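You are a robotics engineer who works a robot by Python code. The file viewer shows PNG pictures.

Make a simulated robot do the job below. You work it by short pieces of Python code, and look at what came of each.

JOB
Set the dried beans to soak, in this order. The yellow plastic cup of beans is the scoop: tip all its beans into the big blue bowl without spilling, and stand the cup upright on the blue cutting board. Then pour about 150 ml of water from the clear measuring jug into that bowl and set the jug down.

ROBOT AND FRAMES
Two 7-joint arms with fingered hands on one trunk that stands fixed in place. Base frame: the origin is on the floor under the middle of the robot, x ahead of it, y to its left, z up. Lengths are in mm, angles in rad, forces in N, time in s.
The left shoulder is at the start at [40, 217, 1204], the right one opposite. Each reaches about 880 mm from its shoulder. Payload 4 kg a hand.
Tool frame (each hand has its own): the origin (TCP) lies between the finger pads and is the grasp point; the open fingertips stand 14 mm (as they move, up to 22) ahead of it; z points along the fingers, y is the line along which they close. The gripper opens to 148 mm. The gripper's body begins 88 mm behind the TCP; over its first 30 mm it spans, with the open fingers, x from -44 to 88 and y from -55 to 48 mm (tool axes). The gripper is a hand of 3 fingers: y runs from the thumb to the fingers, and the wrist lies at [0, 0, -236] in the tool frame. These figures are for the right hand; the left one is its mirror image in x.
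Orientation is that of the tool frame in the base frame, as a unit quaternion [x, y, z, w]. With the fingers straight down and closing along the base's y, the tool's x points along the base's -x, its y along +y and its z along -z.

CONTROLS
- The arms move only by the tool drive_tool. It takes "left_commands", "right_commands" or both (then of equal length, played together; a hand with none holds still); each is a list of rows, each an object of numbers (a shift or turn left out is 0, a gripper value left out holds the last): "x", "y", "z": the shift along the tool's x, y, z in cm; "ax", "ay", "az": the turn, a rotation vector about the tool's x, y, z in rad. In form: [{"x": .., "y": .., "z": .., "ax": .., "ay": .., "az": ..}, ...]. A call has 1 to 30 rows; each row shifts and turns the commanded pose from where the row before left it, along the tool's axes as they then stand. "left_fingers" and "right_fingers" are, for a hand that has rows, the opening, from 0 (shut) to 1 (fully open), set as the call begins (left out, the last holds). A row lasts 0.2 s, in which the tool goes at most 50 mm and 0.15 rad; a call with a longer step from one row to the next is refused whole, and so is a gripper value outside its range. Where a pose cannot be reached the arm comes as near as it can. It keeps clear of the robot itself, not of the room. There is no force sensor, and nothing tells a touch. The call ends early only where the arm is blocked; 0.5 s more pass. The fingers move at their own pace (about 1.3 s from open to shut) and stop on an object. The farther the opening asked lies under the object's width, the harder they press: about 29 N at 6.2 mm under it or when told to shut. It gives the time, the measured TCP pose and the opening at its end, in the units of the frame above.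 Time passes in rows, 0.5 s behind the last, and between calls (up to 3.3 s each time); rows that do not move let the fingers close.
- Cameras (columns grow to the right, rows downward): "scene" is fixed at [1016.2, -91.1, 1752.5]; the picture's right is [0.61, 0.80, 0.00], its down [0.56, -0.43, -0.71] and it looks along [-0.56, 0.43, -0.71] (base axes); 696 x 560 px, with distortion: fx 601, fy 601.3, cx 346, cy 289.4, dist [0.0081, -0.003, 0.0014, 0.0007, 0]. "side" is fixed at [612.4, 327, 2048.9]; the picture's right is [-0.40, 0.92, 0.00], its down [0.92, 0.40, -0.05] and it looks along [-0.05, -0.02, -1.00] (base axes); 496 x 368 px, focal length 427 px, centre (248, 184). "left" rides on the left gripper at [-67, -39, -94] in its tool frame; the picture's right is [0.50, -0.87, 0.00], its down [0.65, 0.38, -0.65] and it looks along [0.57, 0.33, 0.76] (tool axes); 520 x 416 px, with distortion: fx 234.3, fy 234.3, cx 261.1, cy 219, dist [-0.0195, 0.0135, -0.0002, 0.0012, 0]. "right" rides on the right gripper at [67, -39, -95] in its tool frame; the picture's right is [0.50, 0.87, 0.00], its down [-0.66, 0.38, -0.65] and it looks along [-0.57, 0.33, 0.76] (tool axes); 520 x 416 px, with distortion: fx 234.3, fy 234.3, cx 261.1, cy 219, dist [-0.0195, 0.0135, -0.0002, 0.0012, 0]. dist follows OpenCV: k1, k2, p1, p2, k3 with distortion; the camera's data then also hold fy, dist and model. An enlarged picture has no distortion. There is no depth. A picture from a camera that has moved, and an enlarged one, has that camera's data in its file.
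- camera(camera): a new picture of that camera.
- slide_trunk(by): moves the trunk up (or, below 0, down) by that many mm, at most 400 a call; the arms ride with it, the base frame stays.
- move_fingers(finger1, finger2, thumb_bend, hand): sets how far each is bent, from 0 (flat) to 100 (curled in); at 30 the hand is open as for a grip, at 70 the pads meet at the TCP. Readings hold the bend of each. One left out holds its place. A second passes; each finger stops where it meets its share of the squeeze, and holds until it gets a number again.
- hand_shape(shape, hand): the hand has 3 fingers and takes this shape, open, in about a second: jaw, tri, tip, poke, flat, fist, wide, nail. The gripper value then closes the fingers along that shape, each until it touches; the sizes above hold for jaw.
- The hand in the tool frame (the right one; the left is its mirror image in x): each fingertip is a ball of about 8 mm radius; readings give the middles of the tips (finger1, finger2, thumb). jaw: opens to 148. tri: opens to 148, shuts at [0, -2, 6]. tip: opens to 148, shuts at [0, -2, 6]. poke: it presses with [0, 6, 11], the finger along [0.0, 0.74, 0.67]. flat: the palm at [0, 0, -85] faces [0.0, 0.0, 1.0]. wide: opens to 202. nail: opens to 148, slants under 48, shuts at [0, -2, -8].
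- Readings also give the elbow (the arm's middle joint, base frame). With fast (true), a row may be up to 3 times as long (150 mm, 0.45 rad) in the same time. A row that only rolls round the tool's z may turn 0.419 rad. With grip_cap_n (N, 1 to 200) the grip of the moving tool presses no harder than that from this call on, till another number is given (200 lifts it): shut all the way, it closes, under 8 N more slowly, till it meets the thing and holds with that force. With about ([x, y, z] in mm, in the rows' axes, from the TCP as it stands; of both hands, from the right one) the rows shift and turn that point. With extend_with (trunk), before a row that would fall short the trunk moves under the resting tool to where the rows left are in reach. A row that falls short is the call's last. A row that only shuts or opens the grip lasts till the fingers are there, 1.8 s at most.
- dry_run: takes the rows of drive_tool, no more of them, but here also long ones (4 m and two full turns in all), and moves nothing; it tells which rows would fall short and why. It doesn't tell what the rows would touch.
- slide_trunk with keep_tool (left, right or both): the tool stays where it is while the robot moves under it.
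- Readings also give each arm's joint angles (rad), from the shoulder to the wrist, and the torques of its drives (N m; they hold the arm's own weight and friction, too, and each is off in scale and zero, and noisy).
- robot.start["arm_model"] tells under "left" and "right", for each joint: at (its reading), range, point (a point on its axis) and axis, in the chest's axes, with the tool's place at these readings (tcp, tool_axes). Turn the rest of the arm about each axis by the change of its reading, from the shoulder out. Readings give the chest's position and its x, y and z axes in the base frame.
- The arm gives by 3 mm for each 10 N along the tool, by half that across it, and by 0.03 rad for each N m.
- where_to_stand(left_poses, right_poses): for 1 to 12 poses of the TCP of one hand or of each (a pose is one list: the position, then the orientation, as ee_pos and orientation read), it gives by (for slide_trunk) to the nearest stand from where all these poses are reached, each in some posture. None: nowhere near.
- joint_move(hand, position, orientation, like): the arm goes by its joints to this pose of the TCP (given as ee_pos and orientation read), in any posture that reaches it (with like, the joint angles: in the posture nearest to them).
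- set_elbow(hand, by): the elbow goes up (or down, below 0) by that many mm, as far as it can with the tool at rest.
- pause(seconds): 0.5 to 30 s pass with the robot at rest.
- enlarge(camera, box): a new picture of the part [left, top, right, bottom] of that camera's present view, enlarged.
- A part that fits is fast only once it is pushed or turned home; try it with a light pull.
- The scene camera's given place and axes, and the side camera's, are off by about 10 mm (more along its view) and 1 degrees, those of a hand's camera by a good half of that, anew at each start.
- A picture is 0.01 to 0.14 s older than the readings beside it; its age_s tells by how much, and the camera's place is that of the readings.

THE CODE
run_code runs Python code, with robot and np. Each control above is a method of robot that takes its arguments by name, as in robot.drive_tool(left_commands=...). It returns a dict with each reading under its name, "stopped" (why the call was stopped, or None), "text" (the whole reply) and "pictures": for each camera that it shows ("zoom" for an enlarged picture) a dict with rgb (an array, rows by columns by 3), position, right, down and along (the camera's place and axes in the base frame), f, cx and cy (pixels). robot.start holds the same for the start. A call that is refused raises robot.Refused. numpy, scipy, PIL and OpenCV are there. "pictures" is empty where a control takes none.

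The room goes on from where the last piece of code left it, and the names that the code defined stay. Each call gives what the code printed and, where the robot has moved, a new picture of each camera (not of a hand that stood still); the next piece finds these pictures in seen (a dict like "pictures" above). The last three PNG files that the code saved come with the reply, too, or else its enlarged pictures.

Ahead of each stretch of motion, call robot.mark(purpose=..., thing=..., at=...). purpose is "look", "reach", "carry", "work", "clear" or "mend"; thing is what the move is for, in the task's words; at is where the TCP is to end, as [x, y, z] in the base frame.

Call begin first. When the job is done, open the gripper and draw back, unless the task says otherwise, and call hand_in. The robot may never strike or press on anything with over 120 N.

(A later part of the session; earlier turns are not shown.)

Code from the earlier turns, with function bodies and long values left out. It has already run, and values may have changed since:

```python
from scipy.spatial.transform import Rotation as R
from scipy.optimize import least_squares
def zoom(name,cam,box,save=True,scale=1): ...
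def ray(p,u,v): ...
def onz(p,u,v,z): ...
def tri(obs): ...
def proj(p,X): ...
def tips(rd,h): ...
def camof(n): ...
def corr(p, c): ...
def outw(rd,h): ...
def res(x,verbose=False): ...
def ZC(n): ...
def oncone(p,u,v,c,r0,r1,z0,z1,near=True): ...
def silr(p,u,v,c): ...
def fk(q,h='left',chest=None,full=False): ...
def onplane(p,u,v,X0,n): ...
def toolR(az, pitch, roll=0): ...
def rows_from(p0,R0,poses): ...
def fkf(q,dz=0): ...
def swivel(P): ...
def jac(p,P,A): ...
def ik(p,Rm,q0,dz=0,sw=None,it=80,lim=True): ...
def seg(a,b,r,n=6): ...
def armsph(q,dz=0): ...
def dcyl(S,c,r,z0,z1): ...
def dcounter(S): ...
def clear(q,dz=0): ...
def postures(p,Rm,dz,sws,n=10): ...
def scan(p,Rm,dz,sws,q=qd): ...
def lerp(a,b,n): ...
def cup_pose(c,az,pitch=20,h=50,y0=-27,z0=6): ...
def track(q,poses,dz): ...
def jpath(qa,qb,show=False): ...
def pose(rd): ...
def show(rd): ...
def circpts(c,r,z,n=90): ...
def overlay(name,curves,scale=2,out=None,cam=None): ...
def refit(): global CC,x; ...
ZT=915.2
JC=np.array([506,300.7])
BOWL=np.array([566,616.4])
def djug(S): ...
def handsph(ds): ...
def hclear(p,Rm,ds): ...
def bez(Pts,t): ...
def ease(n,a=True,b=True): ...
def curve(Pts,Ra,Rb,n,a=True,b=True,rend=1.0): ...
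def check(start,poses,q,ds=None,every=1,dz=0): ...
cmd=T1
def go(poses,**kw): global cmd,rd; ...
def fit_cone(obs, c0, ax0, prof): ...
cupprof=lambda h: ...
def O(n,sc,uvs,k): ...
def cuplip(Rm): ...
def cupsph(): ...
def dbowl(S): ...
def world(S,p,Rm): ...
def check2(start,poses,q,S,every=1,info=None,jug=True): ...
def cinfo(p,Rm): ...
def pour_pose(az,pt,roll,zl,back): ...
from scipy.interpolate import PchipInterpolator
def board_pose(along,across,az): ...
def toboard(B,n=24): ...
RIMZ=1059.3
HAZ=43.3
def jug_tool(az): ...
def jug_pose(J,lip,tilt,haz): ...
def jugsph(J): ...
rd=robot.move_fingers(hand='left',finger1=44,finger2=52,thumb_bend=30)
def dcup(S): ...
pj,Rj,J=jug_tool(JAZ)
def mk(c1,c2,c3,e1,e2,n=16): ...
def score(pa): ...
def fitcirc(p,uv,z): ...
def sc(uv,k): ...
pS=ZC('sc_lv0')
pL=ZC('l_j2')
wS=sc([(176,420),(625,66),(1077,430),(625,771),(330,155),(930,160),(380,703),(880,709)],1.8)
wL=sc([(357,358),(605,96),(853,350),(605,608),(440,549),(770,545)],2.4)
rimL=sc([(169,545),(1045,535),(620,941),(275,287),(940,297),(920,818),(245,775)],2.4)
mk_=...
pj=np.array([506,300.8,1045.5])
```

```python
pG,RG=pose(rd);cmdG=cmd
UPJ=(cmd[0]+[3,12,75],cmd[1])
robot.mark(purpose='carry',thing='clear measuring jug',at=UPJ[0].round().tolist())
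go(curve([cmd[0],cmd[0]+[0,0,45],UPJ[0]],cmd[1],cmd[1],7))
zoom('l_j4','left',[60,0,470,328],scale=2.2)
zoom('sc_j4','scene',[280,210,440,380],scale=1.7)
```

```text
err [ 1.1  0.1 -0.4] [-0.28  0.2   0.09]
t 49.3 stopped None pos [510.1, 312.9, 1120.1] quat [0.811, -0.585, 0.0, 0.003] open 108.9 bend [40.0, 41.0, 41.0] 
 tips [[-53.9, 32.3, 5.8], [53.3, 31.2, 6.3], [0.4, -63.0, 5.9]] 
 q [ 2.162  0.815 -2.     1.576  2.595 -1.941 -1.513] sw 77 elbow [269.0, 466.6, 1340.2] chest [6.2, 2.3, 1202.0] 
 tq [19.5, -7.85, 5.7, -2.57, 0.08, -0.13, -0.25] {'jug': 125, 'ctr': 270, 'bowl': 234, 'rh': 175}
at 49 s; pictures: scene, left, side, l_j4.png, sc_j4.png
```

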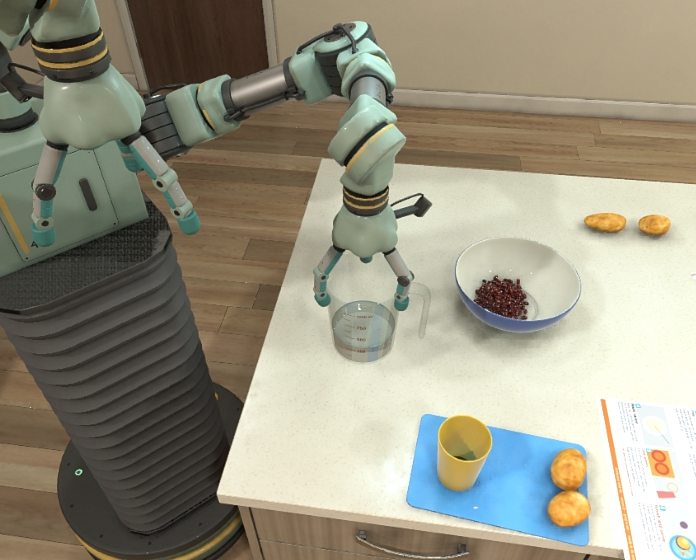

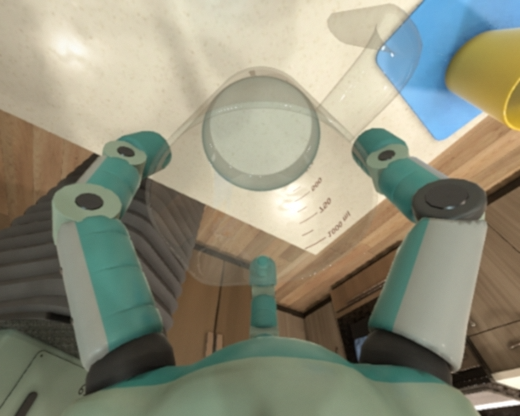

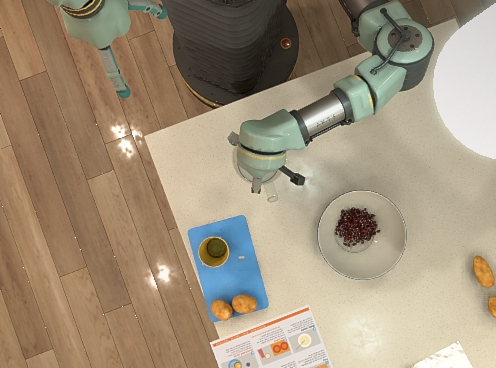

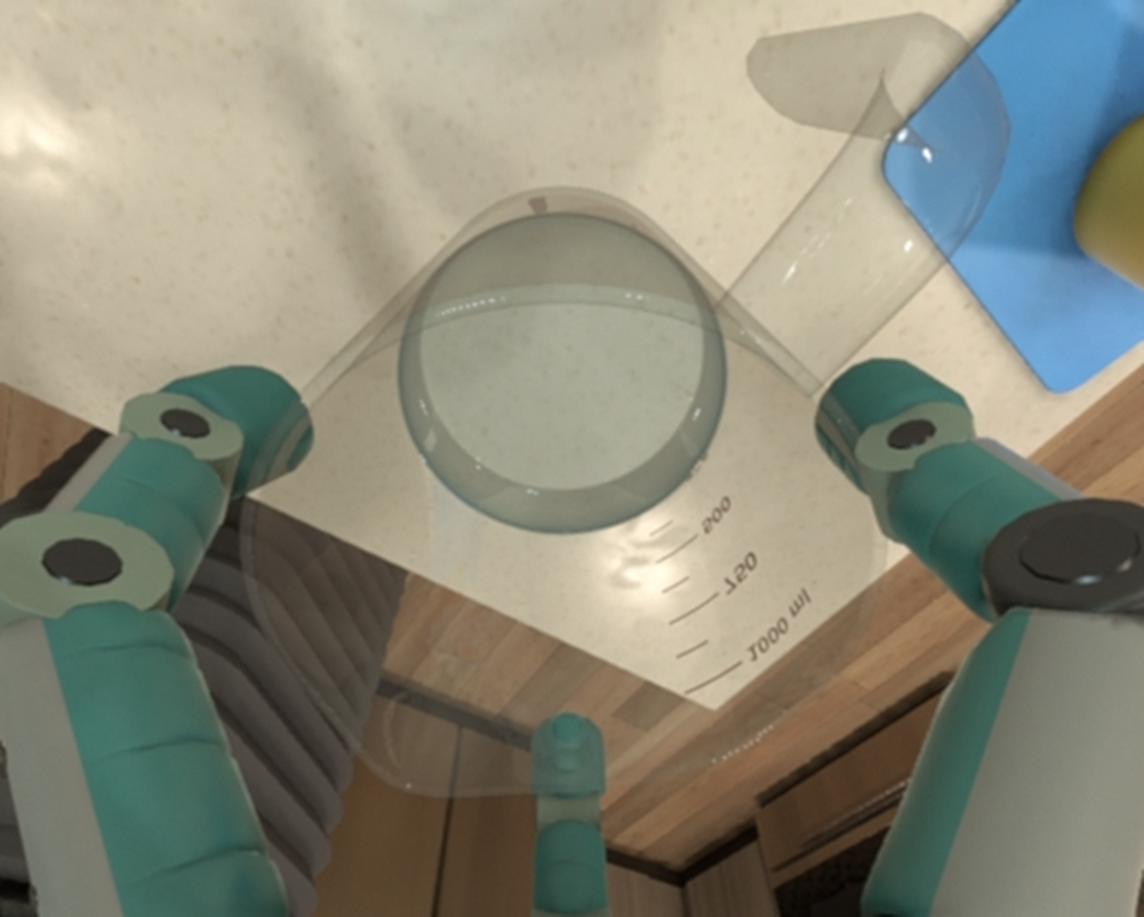

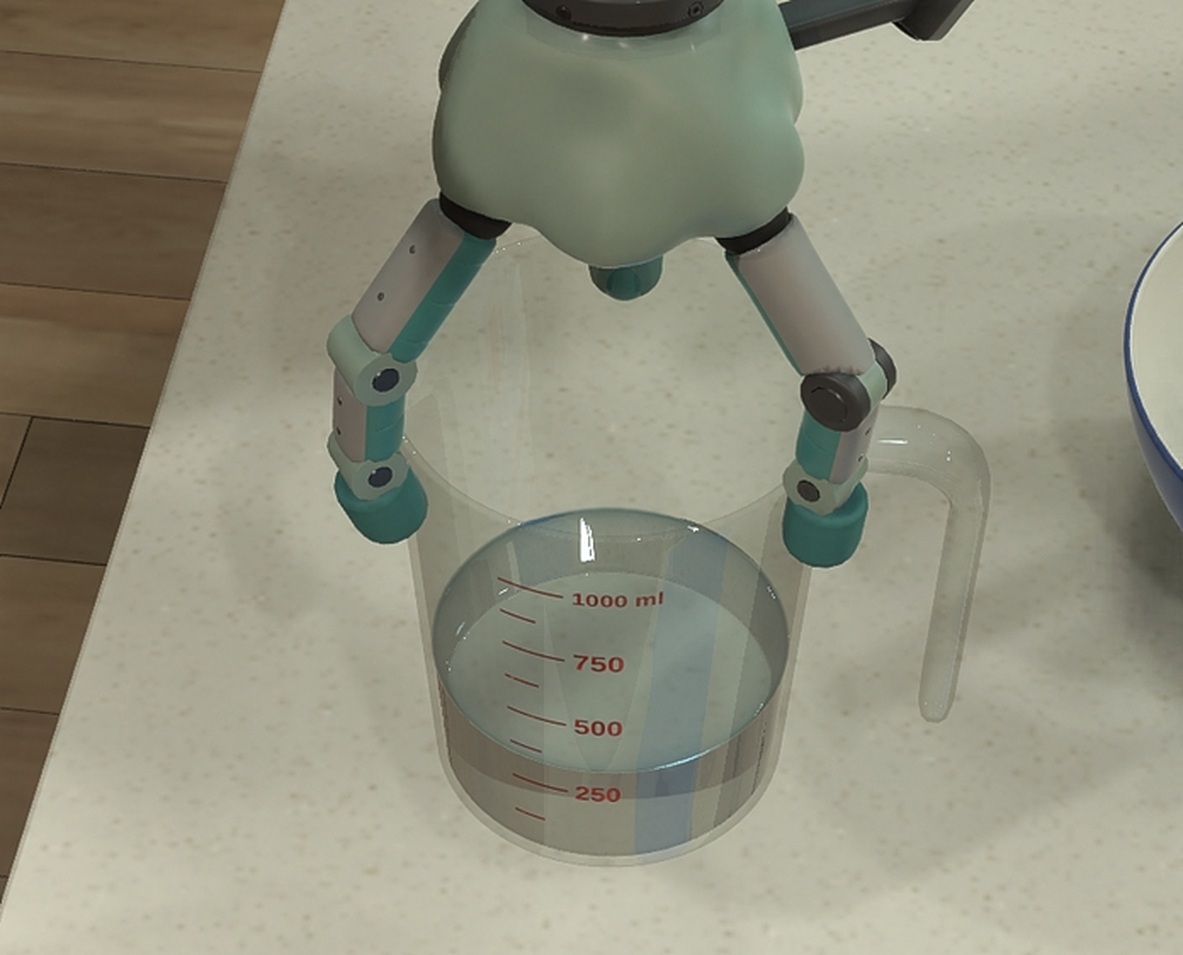

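```python
J=dict(C=np.array([0,0,-14.3]),a=RG.T@[0,0,1.],s=RG.T@[-np.cos(np.radians(HAZ)),-np.sin(np.radians(HAZ)),0])
ZB=3.8;HJ=144.1
def rin(z): return 50.5+0.064*(z-43.1)
_z=np.linspace(ZB,HJ,600);_z=(_z[1:]+_z[:-1])/2;_dz=_z[1]-_z[0]
def vol(th,L):
    # water below the plane z cos - x sin = L (x toward the low side, z from the foot)
    t=np.radians(th);r=rin(_z);x=(_z*np.cos(t)-L)/max(np.sin(t),1e-6);u=np.clip(x/r,-1,1)
    return (r*r*(np.arccos(u)-u*np.sqrt(1-u*u))).sum()*_dz/1000
print('V0',vol(0,43.1),[round(vol(0,h)) for h in (21.2,36.8,52.4,67,94.5,120.7)])
for th in range(58,86,2):
    t=np.radians(th);La=HJ*np.cos(t)-68.5*np.sin(t);Lb=115*np.cos(t)-rin(115)*np.sin(t);Lc=HJ*np.cos(t)-rin(HJ)*np.sin(t)
    print(th,'lip',round(vol(th,La)),'root',round(vol(th,max(La,Lb))),'round',round(vol(th,Lc)))
JS=np.vstack([handsph([63,63,63]),jugsph(J)])
hd=np.array([np.cos(np.radians(HAZ)),np.sin(np.radians(HAZ))])
def lipfor(th,off=5,cl=16):
    z=1030
    while dbowl(world(JS,*jug_pose(J,np.r_[BOWL-hd*off,z],th,HAZ)))<cl or world(jugsph(J),*jug_pose(J,np.r_[BOWL-hd*off,z],th,HAZ))[:,2].min()<985: z+=1
    return z
for off in (0,15): print(off,[(th,lipfor(th,off)) for th in (50,56,60,65,70,75,80)])
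```

```text
V0 299.8410241721848 [128, 250, 374, 497, 738, 984]
58 lip 295 root 295 round 423
60 lip 253 root 253 round 379
62 lip 214 root 214 round 337
64 lip 178 root 178 round 296
66 lip 144 root 148 round 258
68 lip 113 root 126 round 221
70 lip 85 root 106 round 186
72 lip 61 root 87 round 153
74 lip 39 root 69 round 122
76 lip 22 root 53 round 94
78 lip 9 root 38 round 68
80 lip 2 root 25 round 45
82 lip 0 root 14 round 26
84 lip 0 root 6 round 10
0 [(50, 1092), (56, 1076), (60, 1066), (65, 1054), (70, 1042), (75, 1033), (80, 1030)]
15 [(50, 1099), (56, 1085), (60, 1073), (65, 1060), (70, 1048), (75, 1035), (80, 1030)]
at 49 s; pictures: none, as the robot has not moved
```

```python
OFF=-10
lz=PchipInterpolator([0,30,45,52,56,60,65,70,75,82],[1175,1135,1099,1082,1072,1062,1051,1041,1033,1028])
def KJ(th): return jug_pose(J,np.r_[BOWL-hd*OFF,lz(th)],th,HAZ)
print([(th,round(dbowl(world(JS,*KJ(th))))) for th in (45,52,56,60,65,70,75)])
def jinfo(p,Rm):
    a=Rm@J['a'];lip=p+Rm@(J['C']+70*J['s']);return f"tilt {np.degrees(np.arccos(a[2])):.2f} lip {(lip-np.r_[BOWL,0]).round()}"
K45=KJ(45)
carryJ=curve([cmd[0],cmd[0]+[10,50,55],K45[0]+[-25,-110,45],K45[0]],cmd[1],K45[1],20)
carryJ=carryJ[:-1]+[KJ(t) for t in (45.3,47.3,49.2,50.8,52)]
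qn=np.array(rd['left_joint angles'])
check2(cmd,carryJ+[KJ(t) for t in (60,68,76)],qn,JS,2,jinfo,jug=False)
print(min(dcup(world(JS,*P_)) for P_ in carryJ))
print(robot.dry_run(left_commands=rows_from(*cmd,carryJ+[KJ(t) for t in (60,68,76)]))['text'])
```

```text
[(45, 16), (52, 18), (56, 18), (60, 18), (65, 17), (70, 17), (75, 19)]
0  [ 510.  316. 1124.] 5 0.016 [ 2.16  0.82 -2.    1.57  2.57 -1.94 -1.52] sw 77 arm: jug - rh 177 ctr 269 bowl 229 | hand: jug - bowl 116 ctr 78 tilt 1.26 lip [-107. -349. 1137.]
2  [ 513.  329. 1134.] 10 0.030 [ 2.18  0.83 -2.    1.57  2.54 -1.96 -1.52] sw 77 arm: jug - rh 183 ctr 278 bowl 237 | hand: jug - bowl 104 ctr 86 tilt 4.27 lip [-104. -336. 1143.]
4  [ 520.  353. 1146.] 16 0.040 [ 2.2   0.85 -2.    1.57  2.48 -1.98 -1.54] sw 79 arm: jug - rh 196 ctr 290 bowl 245 | hand: jug - bowl 88 ctr 95 tilt 8.59 lip [ -98. -312. 1150.]
6  [ 532.  391. 1157.] 22 0.048 [ 2.21  0.89 -1.99  1.54  2.38 -1.99 -1.59] sw 81 arm: jug - rh 215 ctr 299 bowl 245 | hand: jug - bowl 58 ctr 104 tilt 13.85 lip [ -86. -275. 1154.]
8  [ 548.  439. 1165.] 27 0.052 [ 2.2   0.94 -1.96  1.5   2.25 -1.98 -1.69] sw 84 arm: jug - rh 244 ctr 300 bowl 231 | hand: jug - bowl 36 ctr 111 tilt 19.67 lip [ -69. -226. 1155.]
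10  [ 566.  494. 1168.] 29 0.052 [ 2.15  0.99 -1.91  1.43  2.08 -1.93 -1.83] sw 87 arm: jug - rh 278 ctr 294 bowl 217 | hand: jug - bowl 25 ctr 114 tilt 25.69 lip [ -50. -170. 1150.]
12  [ 584.  548. 1165.] 28 0.050 [ 2.09  1.03 -1.86  1.34  1.89 -1.81 -1.99] sw 90 arm: jug - rh 312 ctr 287 bowl 204 | hand: jug - bowl 33 ctr 113 tilt 31.51 lip [ -31. -114. 1140.]
14  [ 599.  596. 1158.] 24 0.044 [ 2.03  1.07 -1.83  1.26  1.73 -1.67 -2.14] sw 91 arm: jug - rh 334 ctr 281 bowl 195 | hand: jug - bowl 32 ctr 108 tilt 36.77 lip [ -14.  -64. 1127.]
16  [ 609.  634. 1149.] 18 0.035 [ 1.98  1.09 -1.82  1.2   1.61 -1.52 -2.24] sw 91 arm: jug - rh 337 ctr 267 bowl 190 | hand: jug - bowl 18 ctr 103 tilt 41.09 lip [  -2.  -25. 1114.]
18  [ 615.  657. 1141.] 11 0.023 [ 1.94  1.1  -1.82  1.16  1.53 -1.41 -2.3 ] sw 90 arm: jug - rh 339 ctr 255 bowl 186 | hand: jug - bowl 12 ctr 97 tilt 44.10 lip [   5.   -0. 1103.]
20  [ 615.  663. 1135.] 3 0.035 [ 1.93  1.13 -1.82  1.21  1.44 -1.35 -2.27] sw 89 arm: jug - rh 343 ctr 245 bowl 177 | hand: jug - bowl 16 ctr 95 tilt 47.30 lip [   7.    7. 1093.]
22  [ 613.  661. 1130.] 3 0.028 [ 1.91  1.17 -1.84  1.3   1.33 -1.32 -2.19] sw 88 arm: jug - rh 349 ctr 235 bowl 165 | hand: jug - bowl 19 ctr 94 tilt 50.80 lip [   7.    7. 1085.]
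24  [ 608.  656. 1115.] 15 0.140 [ 1.86  1.24 -1.87  1.49  1.05 -1.26 -1.96] sw 86 arm: jug - rh 360 ctr 206 bowl 131 | hand: jug - bowl 18 ctr 92 tilt 60.00 lip [   7.    7. 1062.]
26  [ 596.  644. 1096.] 12 0.140 [ 1.71  1.3  -1.91  1.69  0.56 -1.3  -1.54] sw 80 arm: jug - rh 370 ctr 159 bowl 76 | hand: jug - bowl 20 ctr 101 tilt 76.00 lip [   7.    7. 1032.]
136.5806282388885
every row is in reach
left fingertips at the last pose, as now bent (base frame): [[556.0, 692.0, 1089.0], [615.0, 613.0, 1045.0], [629.0, 638.0, 1150.0]]
at 49 s; pictures: scene, side
```

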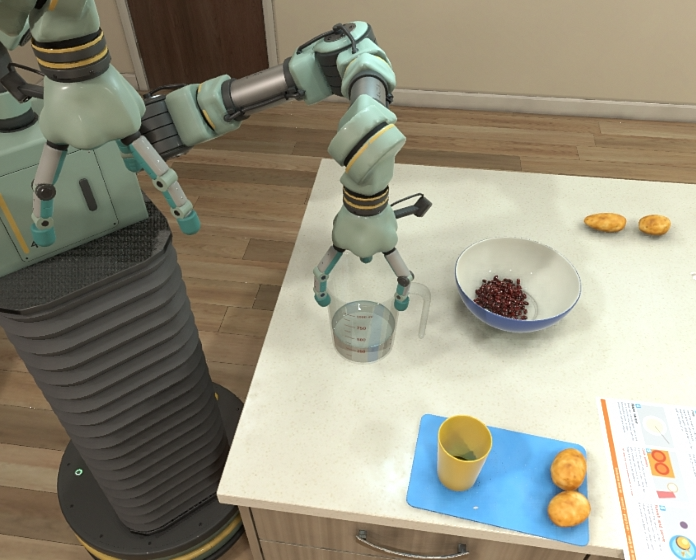

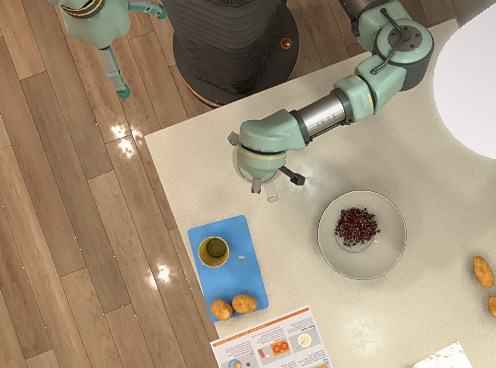

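```python
lz=PchipInterpolator([0,30,45,52,56,60,65,70,75,82],[1185,1147,1110,1087,1074,1062,1051,1041,1033,1028])
K45=KJ(45);cmdU=cmd
carryJ=curve([cmd[0],cmd[0]+[10,50,62],K45[0]+[-25,-110,45],K45[0]],cmd[1],K45[1],20)
carryJ=carryJ[:-1]+[KJ(t) for t in (45.3,47.3,49.2,50.8,52)]
print(min(dbowl(world(JS,*P_)) for P_ in carryJ))
robot.mark(purpose='carry',thing='clear measuring jug',at=carryJ[-1][0].round().tolist())
go(carryJ);print(jinfo(*pose(rd)))
zoom('l_w52','left',[60,0,470,328],scale=2.2)
zoom('sc_w52','scene',[470,150,660,330],scale=1.7)
zoom('sd_w52','side',[320,180,440,310],scale=2.4)
```

```text
20.575884923843283
err [-0.1 -1.8  0.9] [-0.14  0.03 -0.05]
t 54.5 stopped None pos [612.7, 658.7, 1134.2] quat [0.73, -0.528, 0.082, -0.427] open 108.5 bend [40.0, 41.0, 41.0] 
 tips [[-54.4, 33.3, 6.0], [54.5, 31.7, 6.2], [-0.6, -61.8, 6.2]] 
 q [ 1.95   1.189 -1.861  1.367  1.314 -1.344 -2.14 ] sw 89 elbow [195.7, 542.1, 1255.9] chest [5.9, 3.1, 1204.6] 
 tq [16.35, -8.2, 6.31, -0.78, -1.19, 0.36, -0.19] {'jug': 214, 'ctr': 243, 'bowl': 157, 'rh': 352}
tilt 51.88 lip [   7.    5. 1088.]
at 56 s; pictures: scene, left, side, l_w52.png, sc_w52.png, sd_w52.png
```

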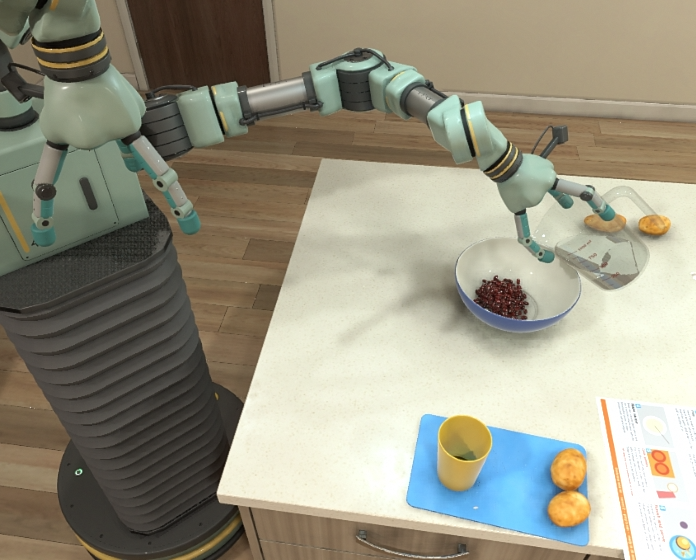

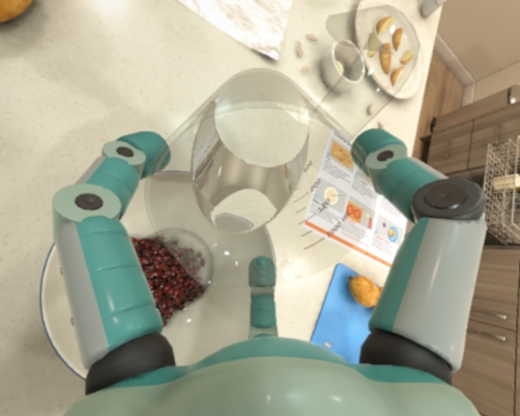

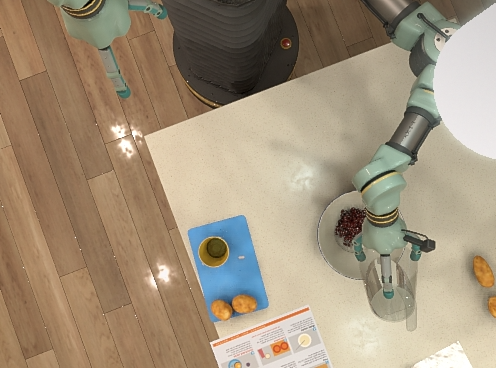

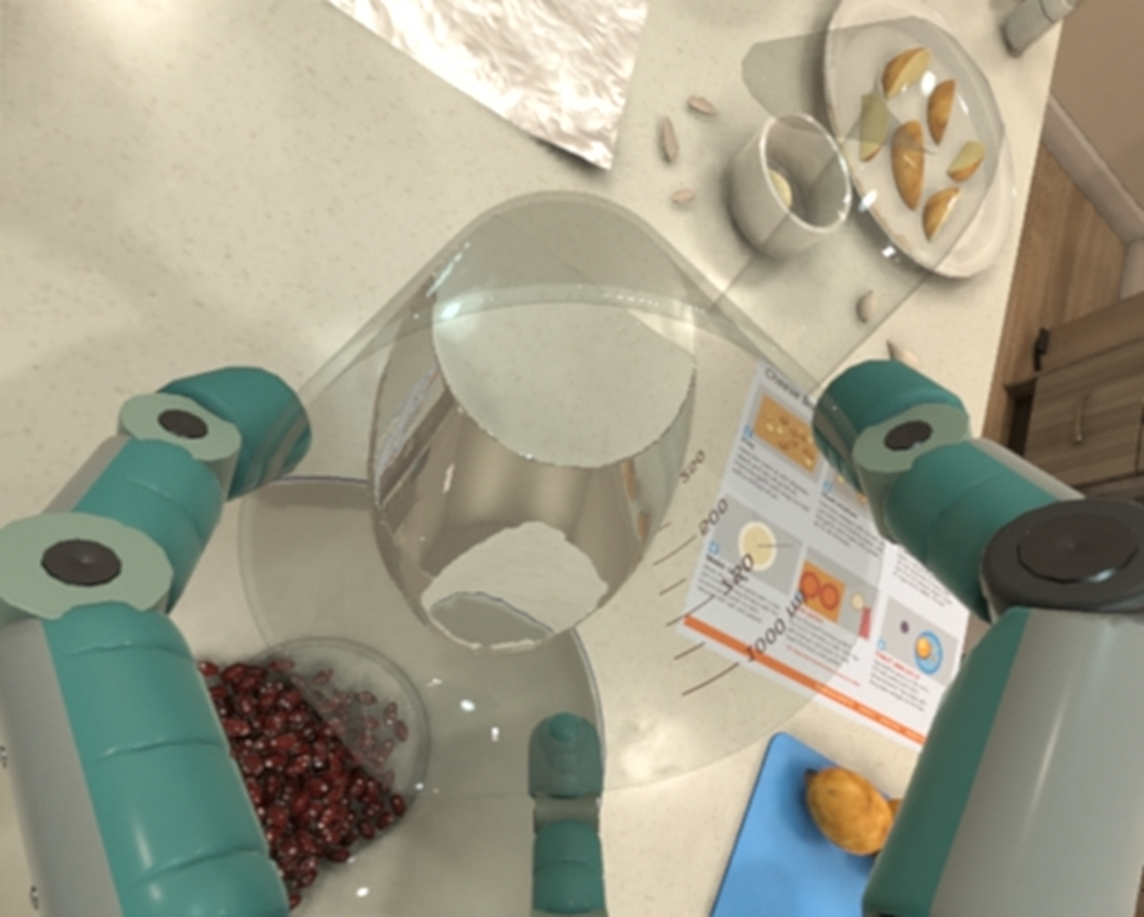

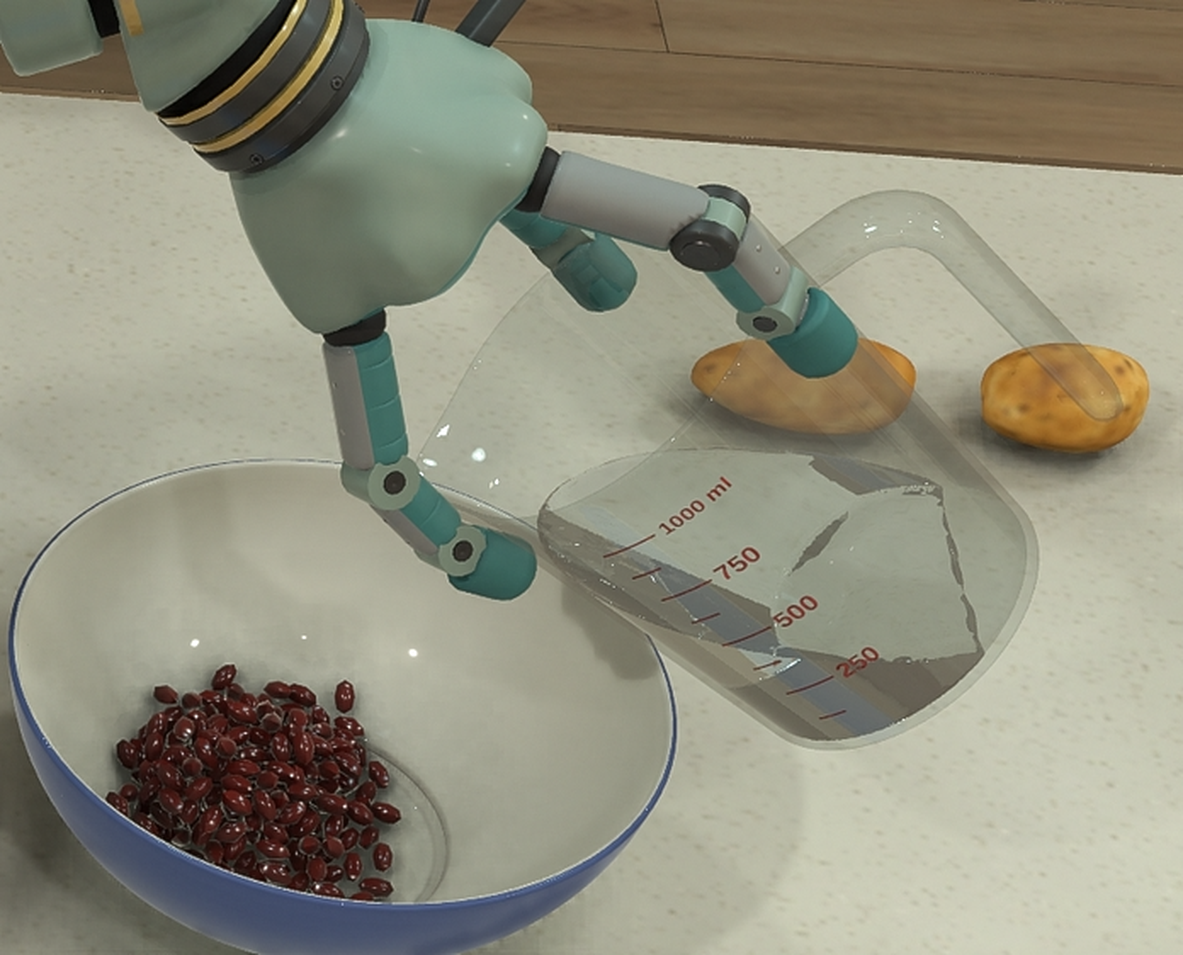

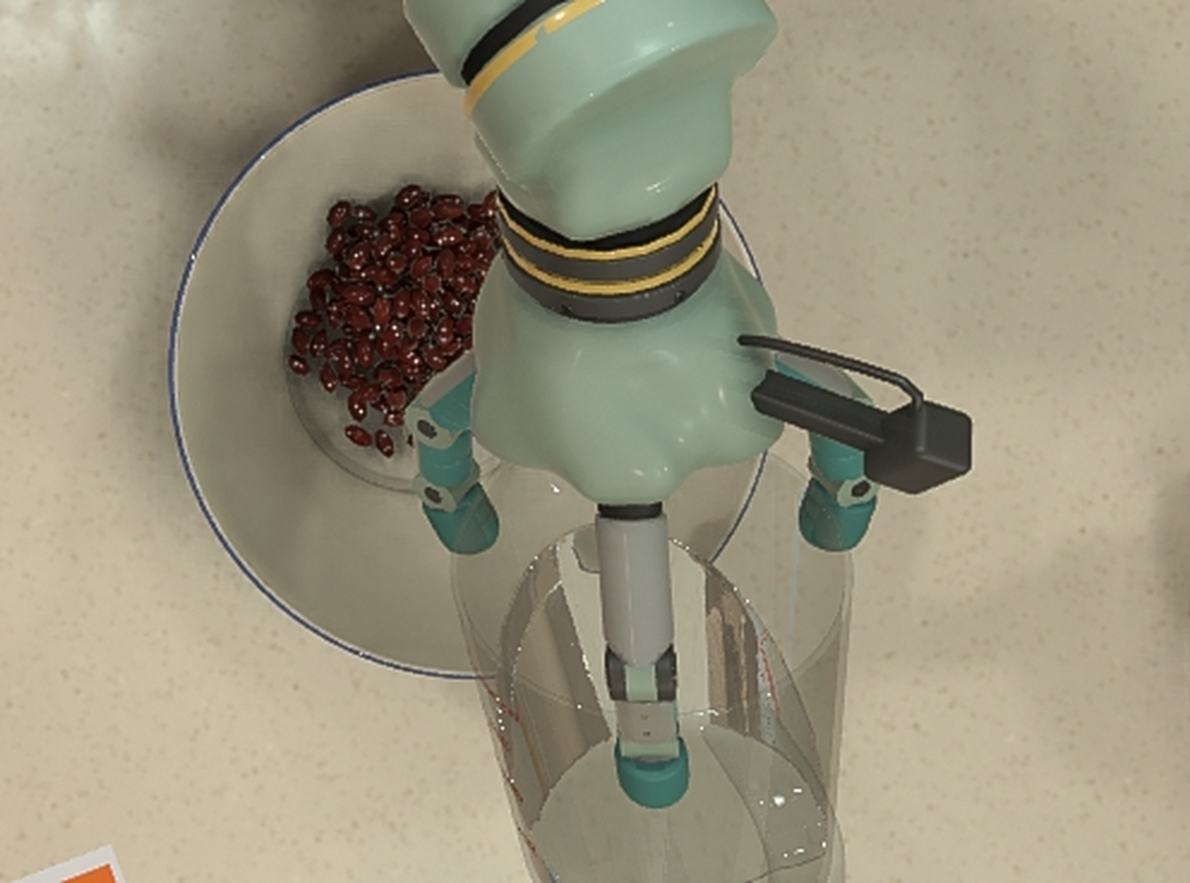

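```python
JC0=np.array([505.9,301.3,ZT])
s0=np.array([-np.cos(np.radians(HAZ)),-np.sin(np.radians(HAZ)),0]);F0=np.stack([s0,np.cross([0,0,1.],s0),[0,0,1.]],1)  # jug frame: x spout, z up, origin foot
rout=lambda z:50.7+0.064*z
mk0={1000:((331,309),(494,360)),875:((338,382),(427,416)),750:((345,458),(501,508)),625:((353,534),(437,567)),500:((360,610),(508,658)),375:((369,688),(447,719)),250:((376,768),(515,814)),125:((384,849),(459,879))}
MK={k:[F0.T@(oncone(pS,u/1.8,v/1.8,JC0[:2],rout(0)+.2,rout(144)+.2,ZT,ZT+144)-JC0) for u,v in uv] for k,uv in mk0.items()}
for k in MK: print(k,MK[k][0].round(1),MK[k][1].round(1),'model vol',round(vol(0,(MK[k][0][2]+MK[k][1][2])/2)))
def jugframe(rd):
    p,Rm=pose(rd);F=Rm@np.stack([J['s'],np.cross(J['a'],J['s']),J['a']],1);return p+Rm@(J['C']-J['a']*HJ),F
def waterline(o,F,zw,n=400):
    pts=[]
    for a in np.linspace(0,2*np.pi,n):
        e=np.array([np.cos(a),np.sin(a),0]);r0=rin(0);k=0.064
        z=(zw-o[2]-r0*(F[2]@e))/(F[2,2]+k*(F[2]@e))
        if ZB<=z<=HJ: pts.append(o+F@(e*rin(z)+[0,0,z]))
    g=F[2,:2];gn=np.linalg.norm(g);x=(zw-o[2]-F[2,2]*ZB)/gn
    if abs(x)<rin(ZB):
        w=np.sqrt(rin(ZB)**2-x*x);u=g/gn
        for y in np.linspace(-w,w,80): pts.append(o+F@np.r_[u*x+np.array([-u[1],u[0]])*y,ZB])
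    return np.array(pts)
def volw(o,F,zw): return vol(np.degrees(np.arccos(F[2,2])),zw-o[2])
def level(o,F,V):
    from scipy.optimize import brentq
    return brentq(lambda z:volw(o,F,z)-V,o[2]-60,o[2]+100)
def fitjug(name,k,marks,sil,rd,rot_sd=0.02):
    p=ZC(name);o0,F0_=jugframe(rd)
    def get(z): F=R.from_rotvec(z[3:]).as_matrix()@F0_;return o0+F0_@[0,0,124]+z[:3]-F@[0,0,124],F
    def f(z):
        o,F=get(z);r=list(z[:3]/2.)+list(z[3:]/rot_sd)
        for (kk,i),(u,v) in marks.items():
            oo,d=ray(p,u/k,v/k);r+=list(np.cross(d,o+F@MK[kk][i]-oo)/.3)
        for u,v in sil:
            oo,d=ray(p,u/k,v/k);a=F[:,2];n=np.cross(d,a);n/=np.linalg.norm(n);m=np.cross(n,d);h=((oo-o)@m)/(a@m);r.append((abs((oo-o)@n)-rout(h))/.4)
        return np.array(r)
    so=least_squares(f,np.zeros(6),x_scale=[1,1,1,.01,.01,.01]);o,F=get(so.x)
    print('shift',so.x[:3].round(1),'rot',np.degrees(so.x[3:]).round(2),'tilt',np.degrees(np.arccos(F[2,2])).round(2),'max res',np.abs(so.fun[6:]).max().round(1))
    return o,F
def fitwater(name,k,o,F,uv):
    p=ZC(name);zs=np.arange(level(o,F,40),level(o,F,400),.1);D=[]
    for z in zs:
        W=proj(p,waterline(o,F,z,900))*k;D.append([np.linalg.norm(W-np.array(x_),axis=1).min() for x_ in uv])
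    D=np.array(D);best=zs[(D**2).sum(1).argmin()]
    print('each',[round(volw(o,F,zs[i])) for i in D.argmin(0)],'all',round(volw(o,F,best),1),'level',best.round(1),'res px',D[(D**2).sum(1).argmin()].round(1))
    return best
m52={(1000,0):(603,557),(1000,1):(655,535),(875,0):(632,578),(875,1):(661,568),(750,0):(662,601),(750,1):(712,580),(625,0):(692,623),(625,1):(720,614),(500,0):(723,646),(375,0):(754,669),(375,1):(781,661),(250,0):(786,693),(250,1):(833,677),(125,0):(819,718),(125,1):(845,711)}
o,F=fitjug('sc_w52',1.7,m52,[(960,432),(1015,497),(700,678),(770,727)],rd)
zw=fitwater('sc_w52',1.7,o,F,[(537,520),(620,459),(700,448),(810,456),(900,474),(941,487),(955,560),(980,655),(900,661),(700,640)])
overlay('sc_w52',[waterline(o,F,level(o,F,300),150)],scale=1.7,out='ov')
o2,F2=jugframe(rd);overlay('l_w52',[waterline(o2,F2,level(o2,F2,300),150)],scale=2.2,out='ov2')
```

```text
1000 [ 21.4  54.6 120.4] [  3.7  58.5 120.4] model vol 982
875 [ 21.1  53.8 107.8] [ 11.2  56.7 107.7] model vol 861
750 [20.8 53.  94.3] [ 3.5 56.8 94.3] model vol 736
625 [20.4 52.2 80.7] [10.8 55.  80.6] model vol 615
500 [20.1 51.4 66.7] [ 3.4 55.1 66.7] model vol 495
375 [19.5 50.6 52.2] [10.5 53.2 52.1] model vol 372
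250 [19.3 49.6 36.7] [ 3.2 53.1 36.6] model vol 248
125 [18.9 48.7 20.8] [10.  51.3 20.7] model vol 125
shift [ 0.1  0.9 -0.5] rot [ 0.41  1.24 -0.83] tilt 51.27 max res 1.8
each [285, 279, 285, 275, 276, 276, 262, 285, 294, 255] all 277.5 level 1075.2 res px [2.5 0.7 1.9 0.9 0.4 0.5 5.7 2.5 3.9 3.4]
at 56 s; pictures: ov.png, ov2.png
```

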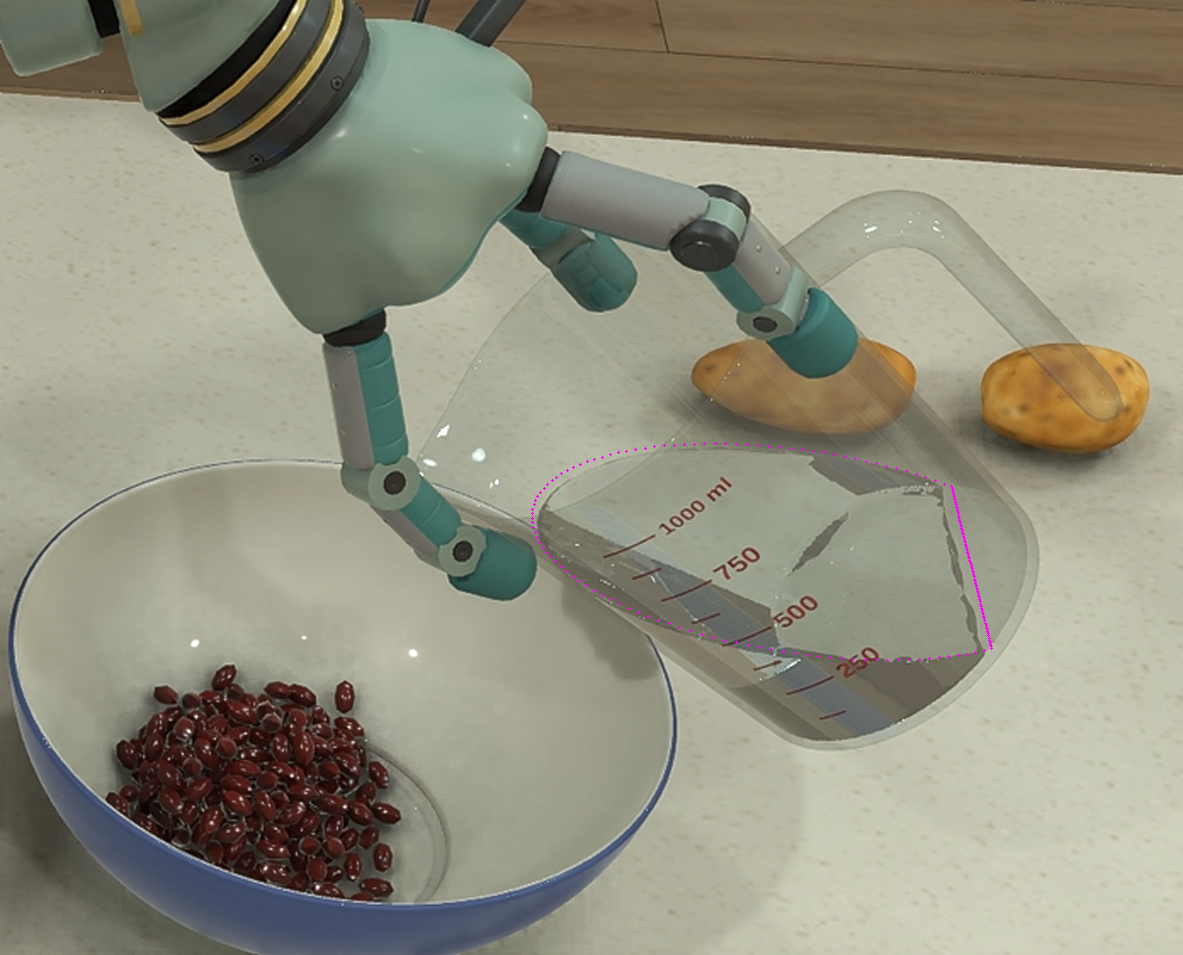

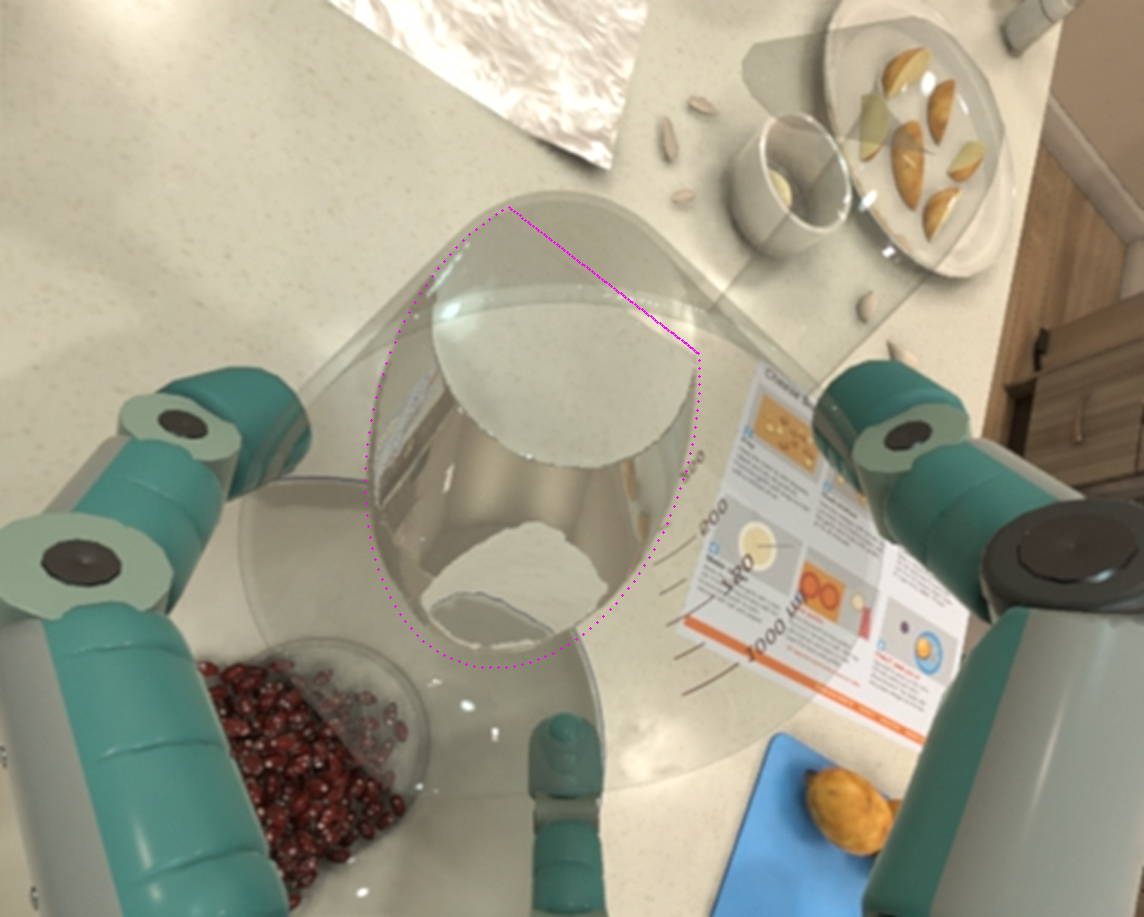

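```python
robot.mark(purpose='work',thing='water from the clear measuring jug',at=KJ(67)[0].round().tolist())
go([KJ(t) for t in (53,54.5,56,57.2,58.2,59,59.6,60.2,60.8,61.4,62)]);print(jinfo(*pose(rd)))
def look(tag):
    zoom('l_w'+tag,'left',[60,0,470,328],scale=2.2)
    zoom('sc_w'+tag,'scene',[470,170,660,340],scale=1.9)
look('62')
```

```text
err [-1.  -0.8 -1.5] [-0.25  0.18 -0.04]
t 58.2 stopped None pos [605.3, 653.6, 1110.8] quat [0.697, -0.504, 0.096, -0.501] open 108.5 bend [40.0, 41.0, 41.0] 
 tips [[-54.4, 33.3, 6.0], [53.5, 32.4, 6.3], [-0.6, -61.8, 6.2]] 
 q [ 1.857  1.262 -1.878  1.555  0.99  -1.281 -1.894] sw 85 elbow [173.4, 557.4, 1234.9] chest [5.6, 3.1, 1204.6] 
 tq [15.74, -6.63, 6.93, -1.01, -1.45, -0.21, -0.18] {'jug': 162, 'ctr': 204, 'bowl': 118, 'rh': 363}
tilt 61.70 lip [   6.    6. 1056.]
at 59 s; pictures: scene, left, side, l_w62.png, sc_w62.png
```

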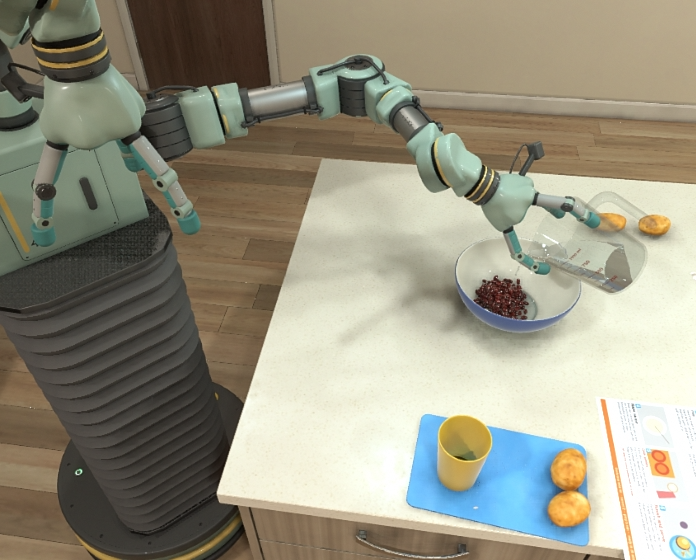

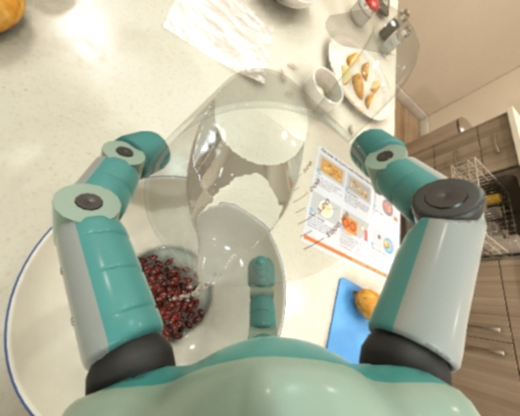

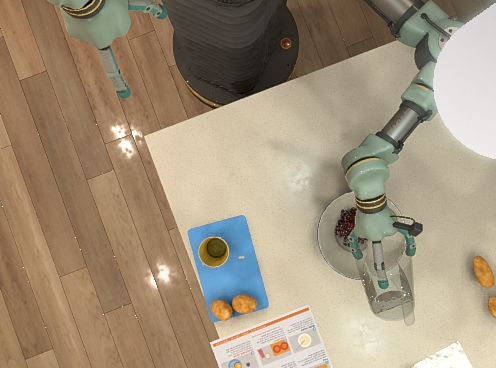

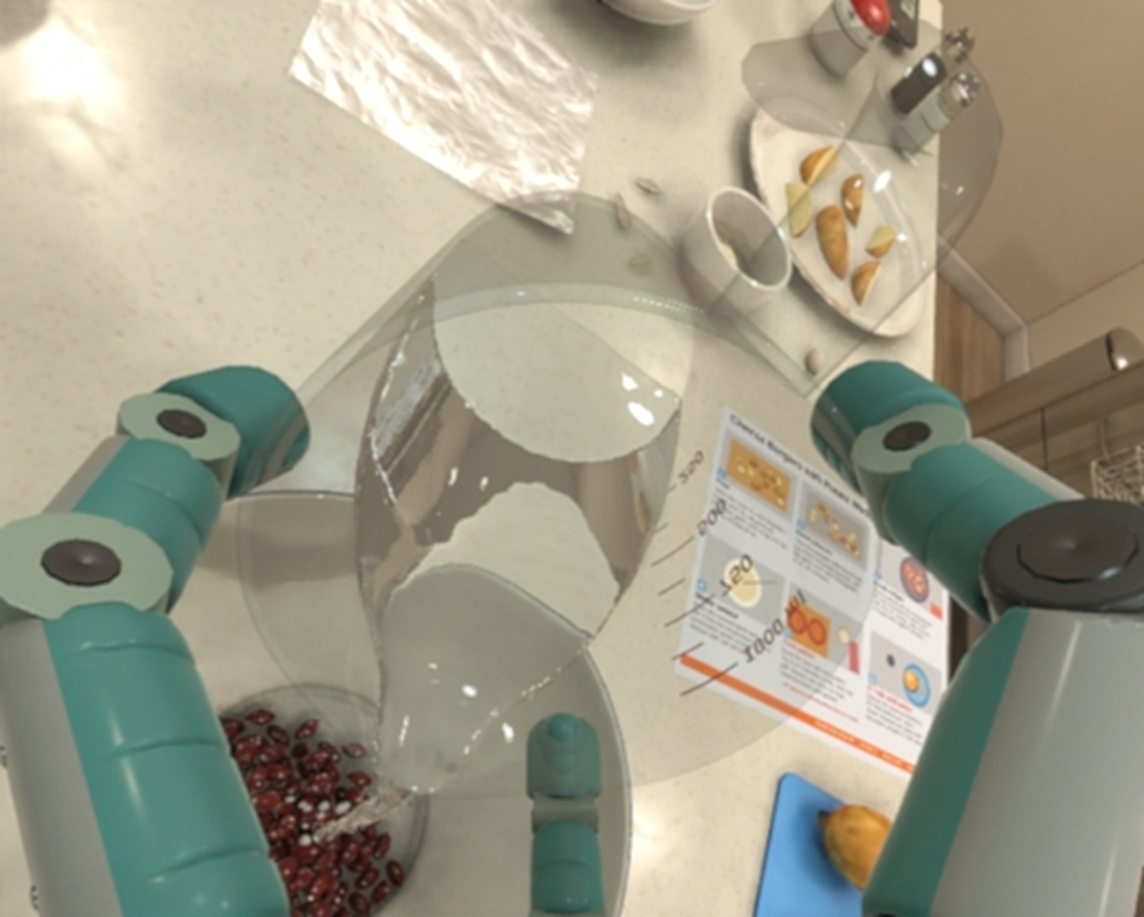

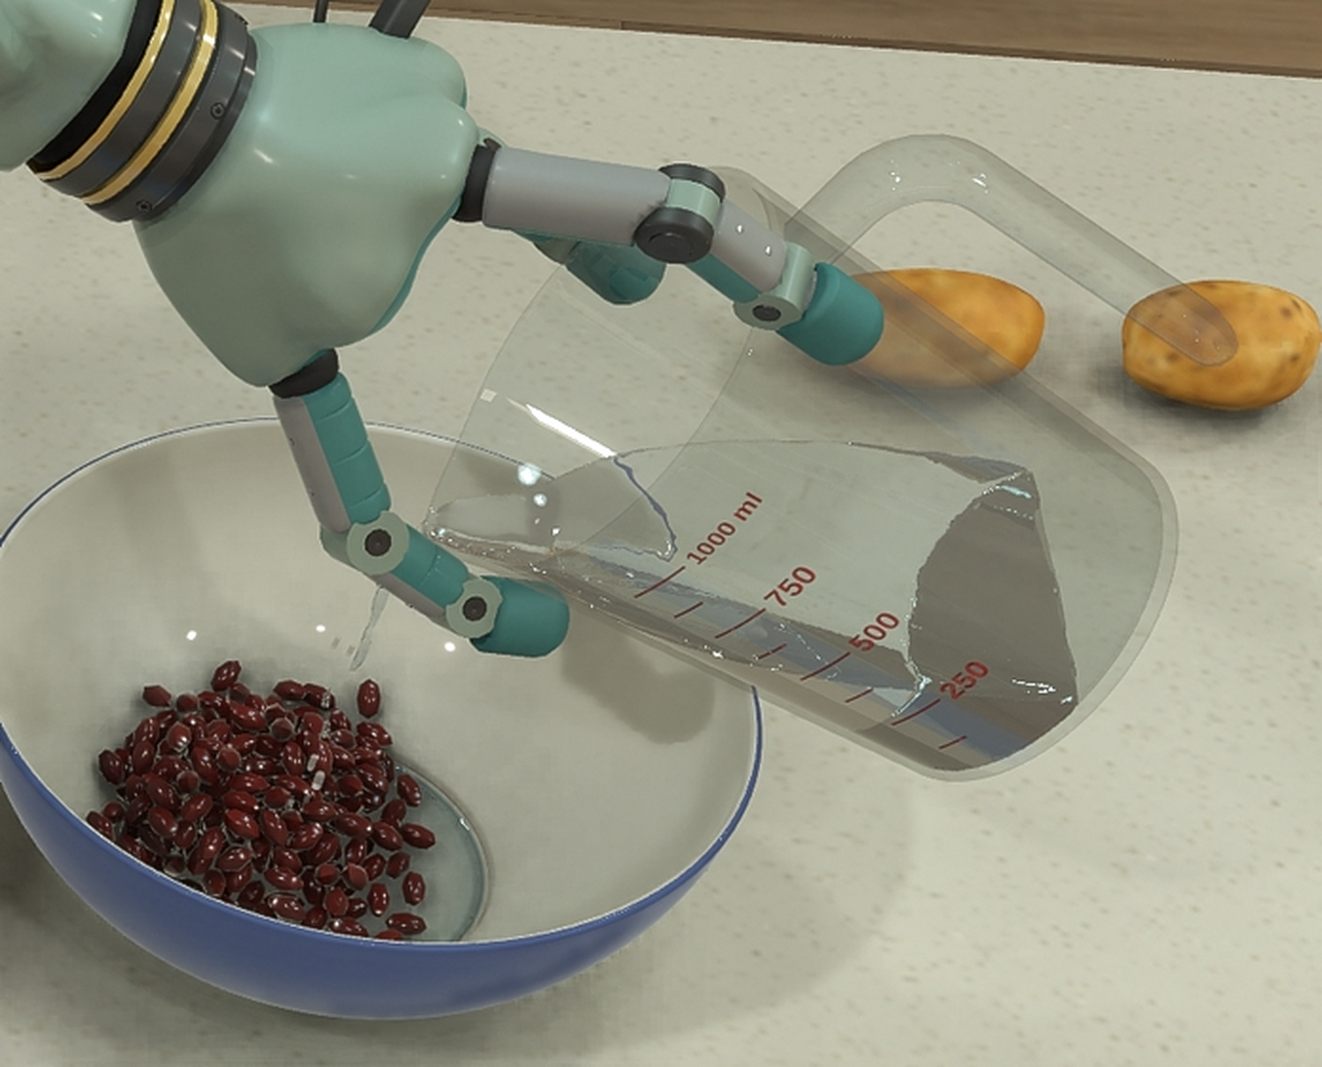

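```python
m62={(1000,0):(635,597),(1000,1):(685,566),(875,0):(674,618),(875,1):(703,604),(750,0):(715,638),(750,1):(765,610),(625,0):(757,659),(625,1):(786,646),(500,0):(801,680),(500,1):(850,654),(375,0):(845,702),(375,1):(873,690),(250,0):(892,725),(250,1):(939,700),(125,0):(939,748),(125,1):(966,737)}
o,F=fitjug('sc_w62',1.9,m62,[(1000,357),(1130,447),(780,701),(900,764)],rd)
zw=fitwater('sc_w62',1.9,o,F,[(620,454),(700,442),(800,440),(900,446),(980,459),(1030,471),(1050,570),(1076,700),(1030,690),(740,660)])
t=np.arccos(F[2,2]);print('head over lip(68.5)',zw-o[2]-(HJ*np.cos(t)-68.5*np.sin(t)))
overlay('sc_w62',[waterline(o,F,zw,150)],scale=1.9,out='ov')
look('62b');print(robot.camera(camera='scene')['text'][:200])
```

```text
shift [-0.5  2.6 -1.7] rot [ 0.4   0.97 -0.65] tilt 61.27 max res 4.1
each [271, 276, 279, 288, 284, 272, 259, 273, 314, 259] all 278.0 level 1060.4 res px [3.6 1.1 1.1 2.8 1.4 1.1 5.9 0.8 8.8 2.1]
head over lip(68.5) 4.333970167795158
taken
at 65 s; pictures: ov.png, l_w62b.png, sc_w62b.png
```

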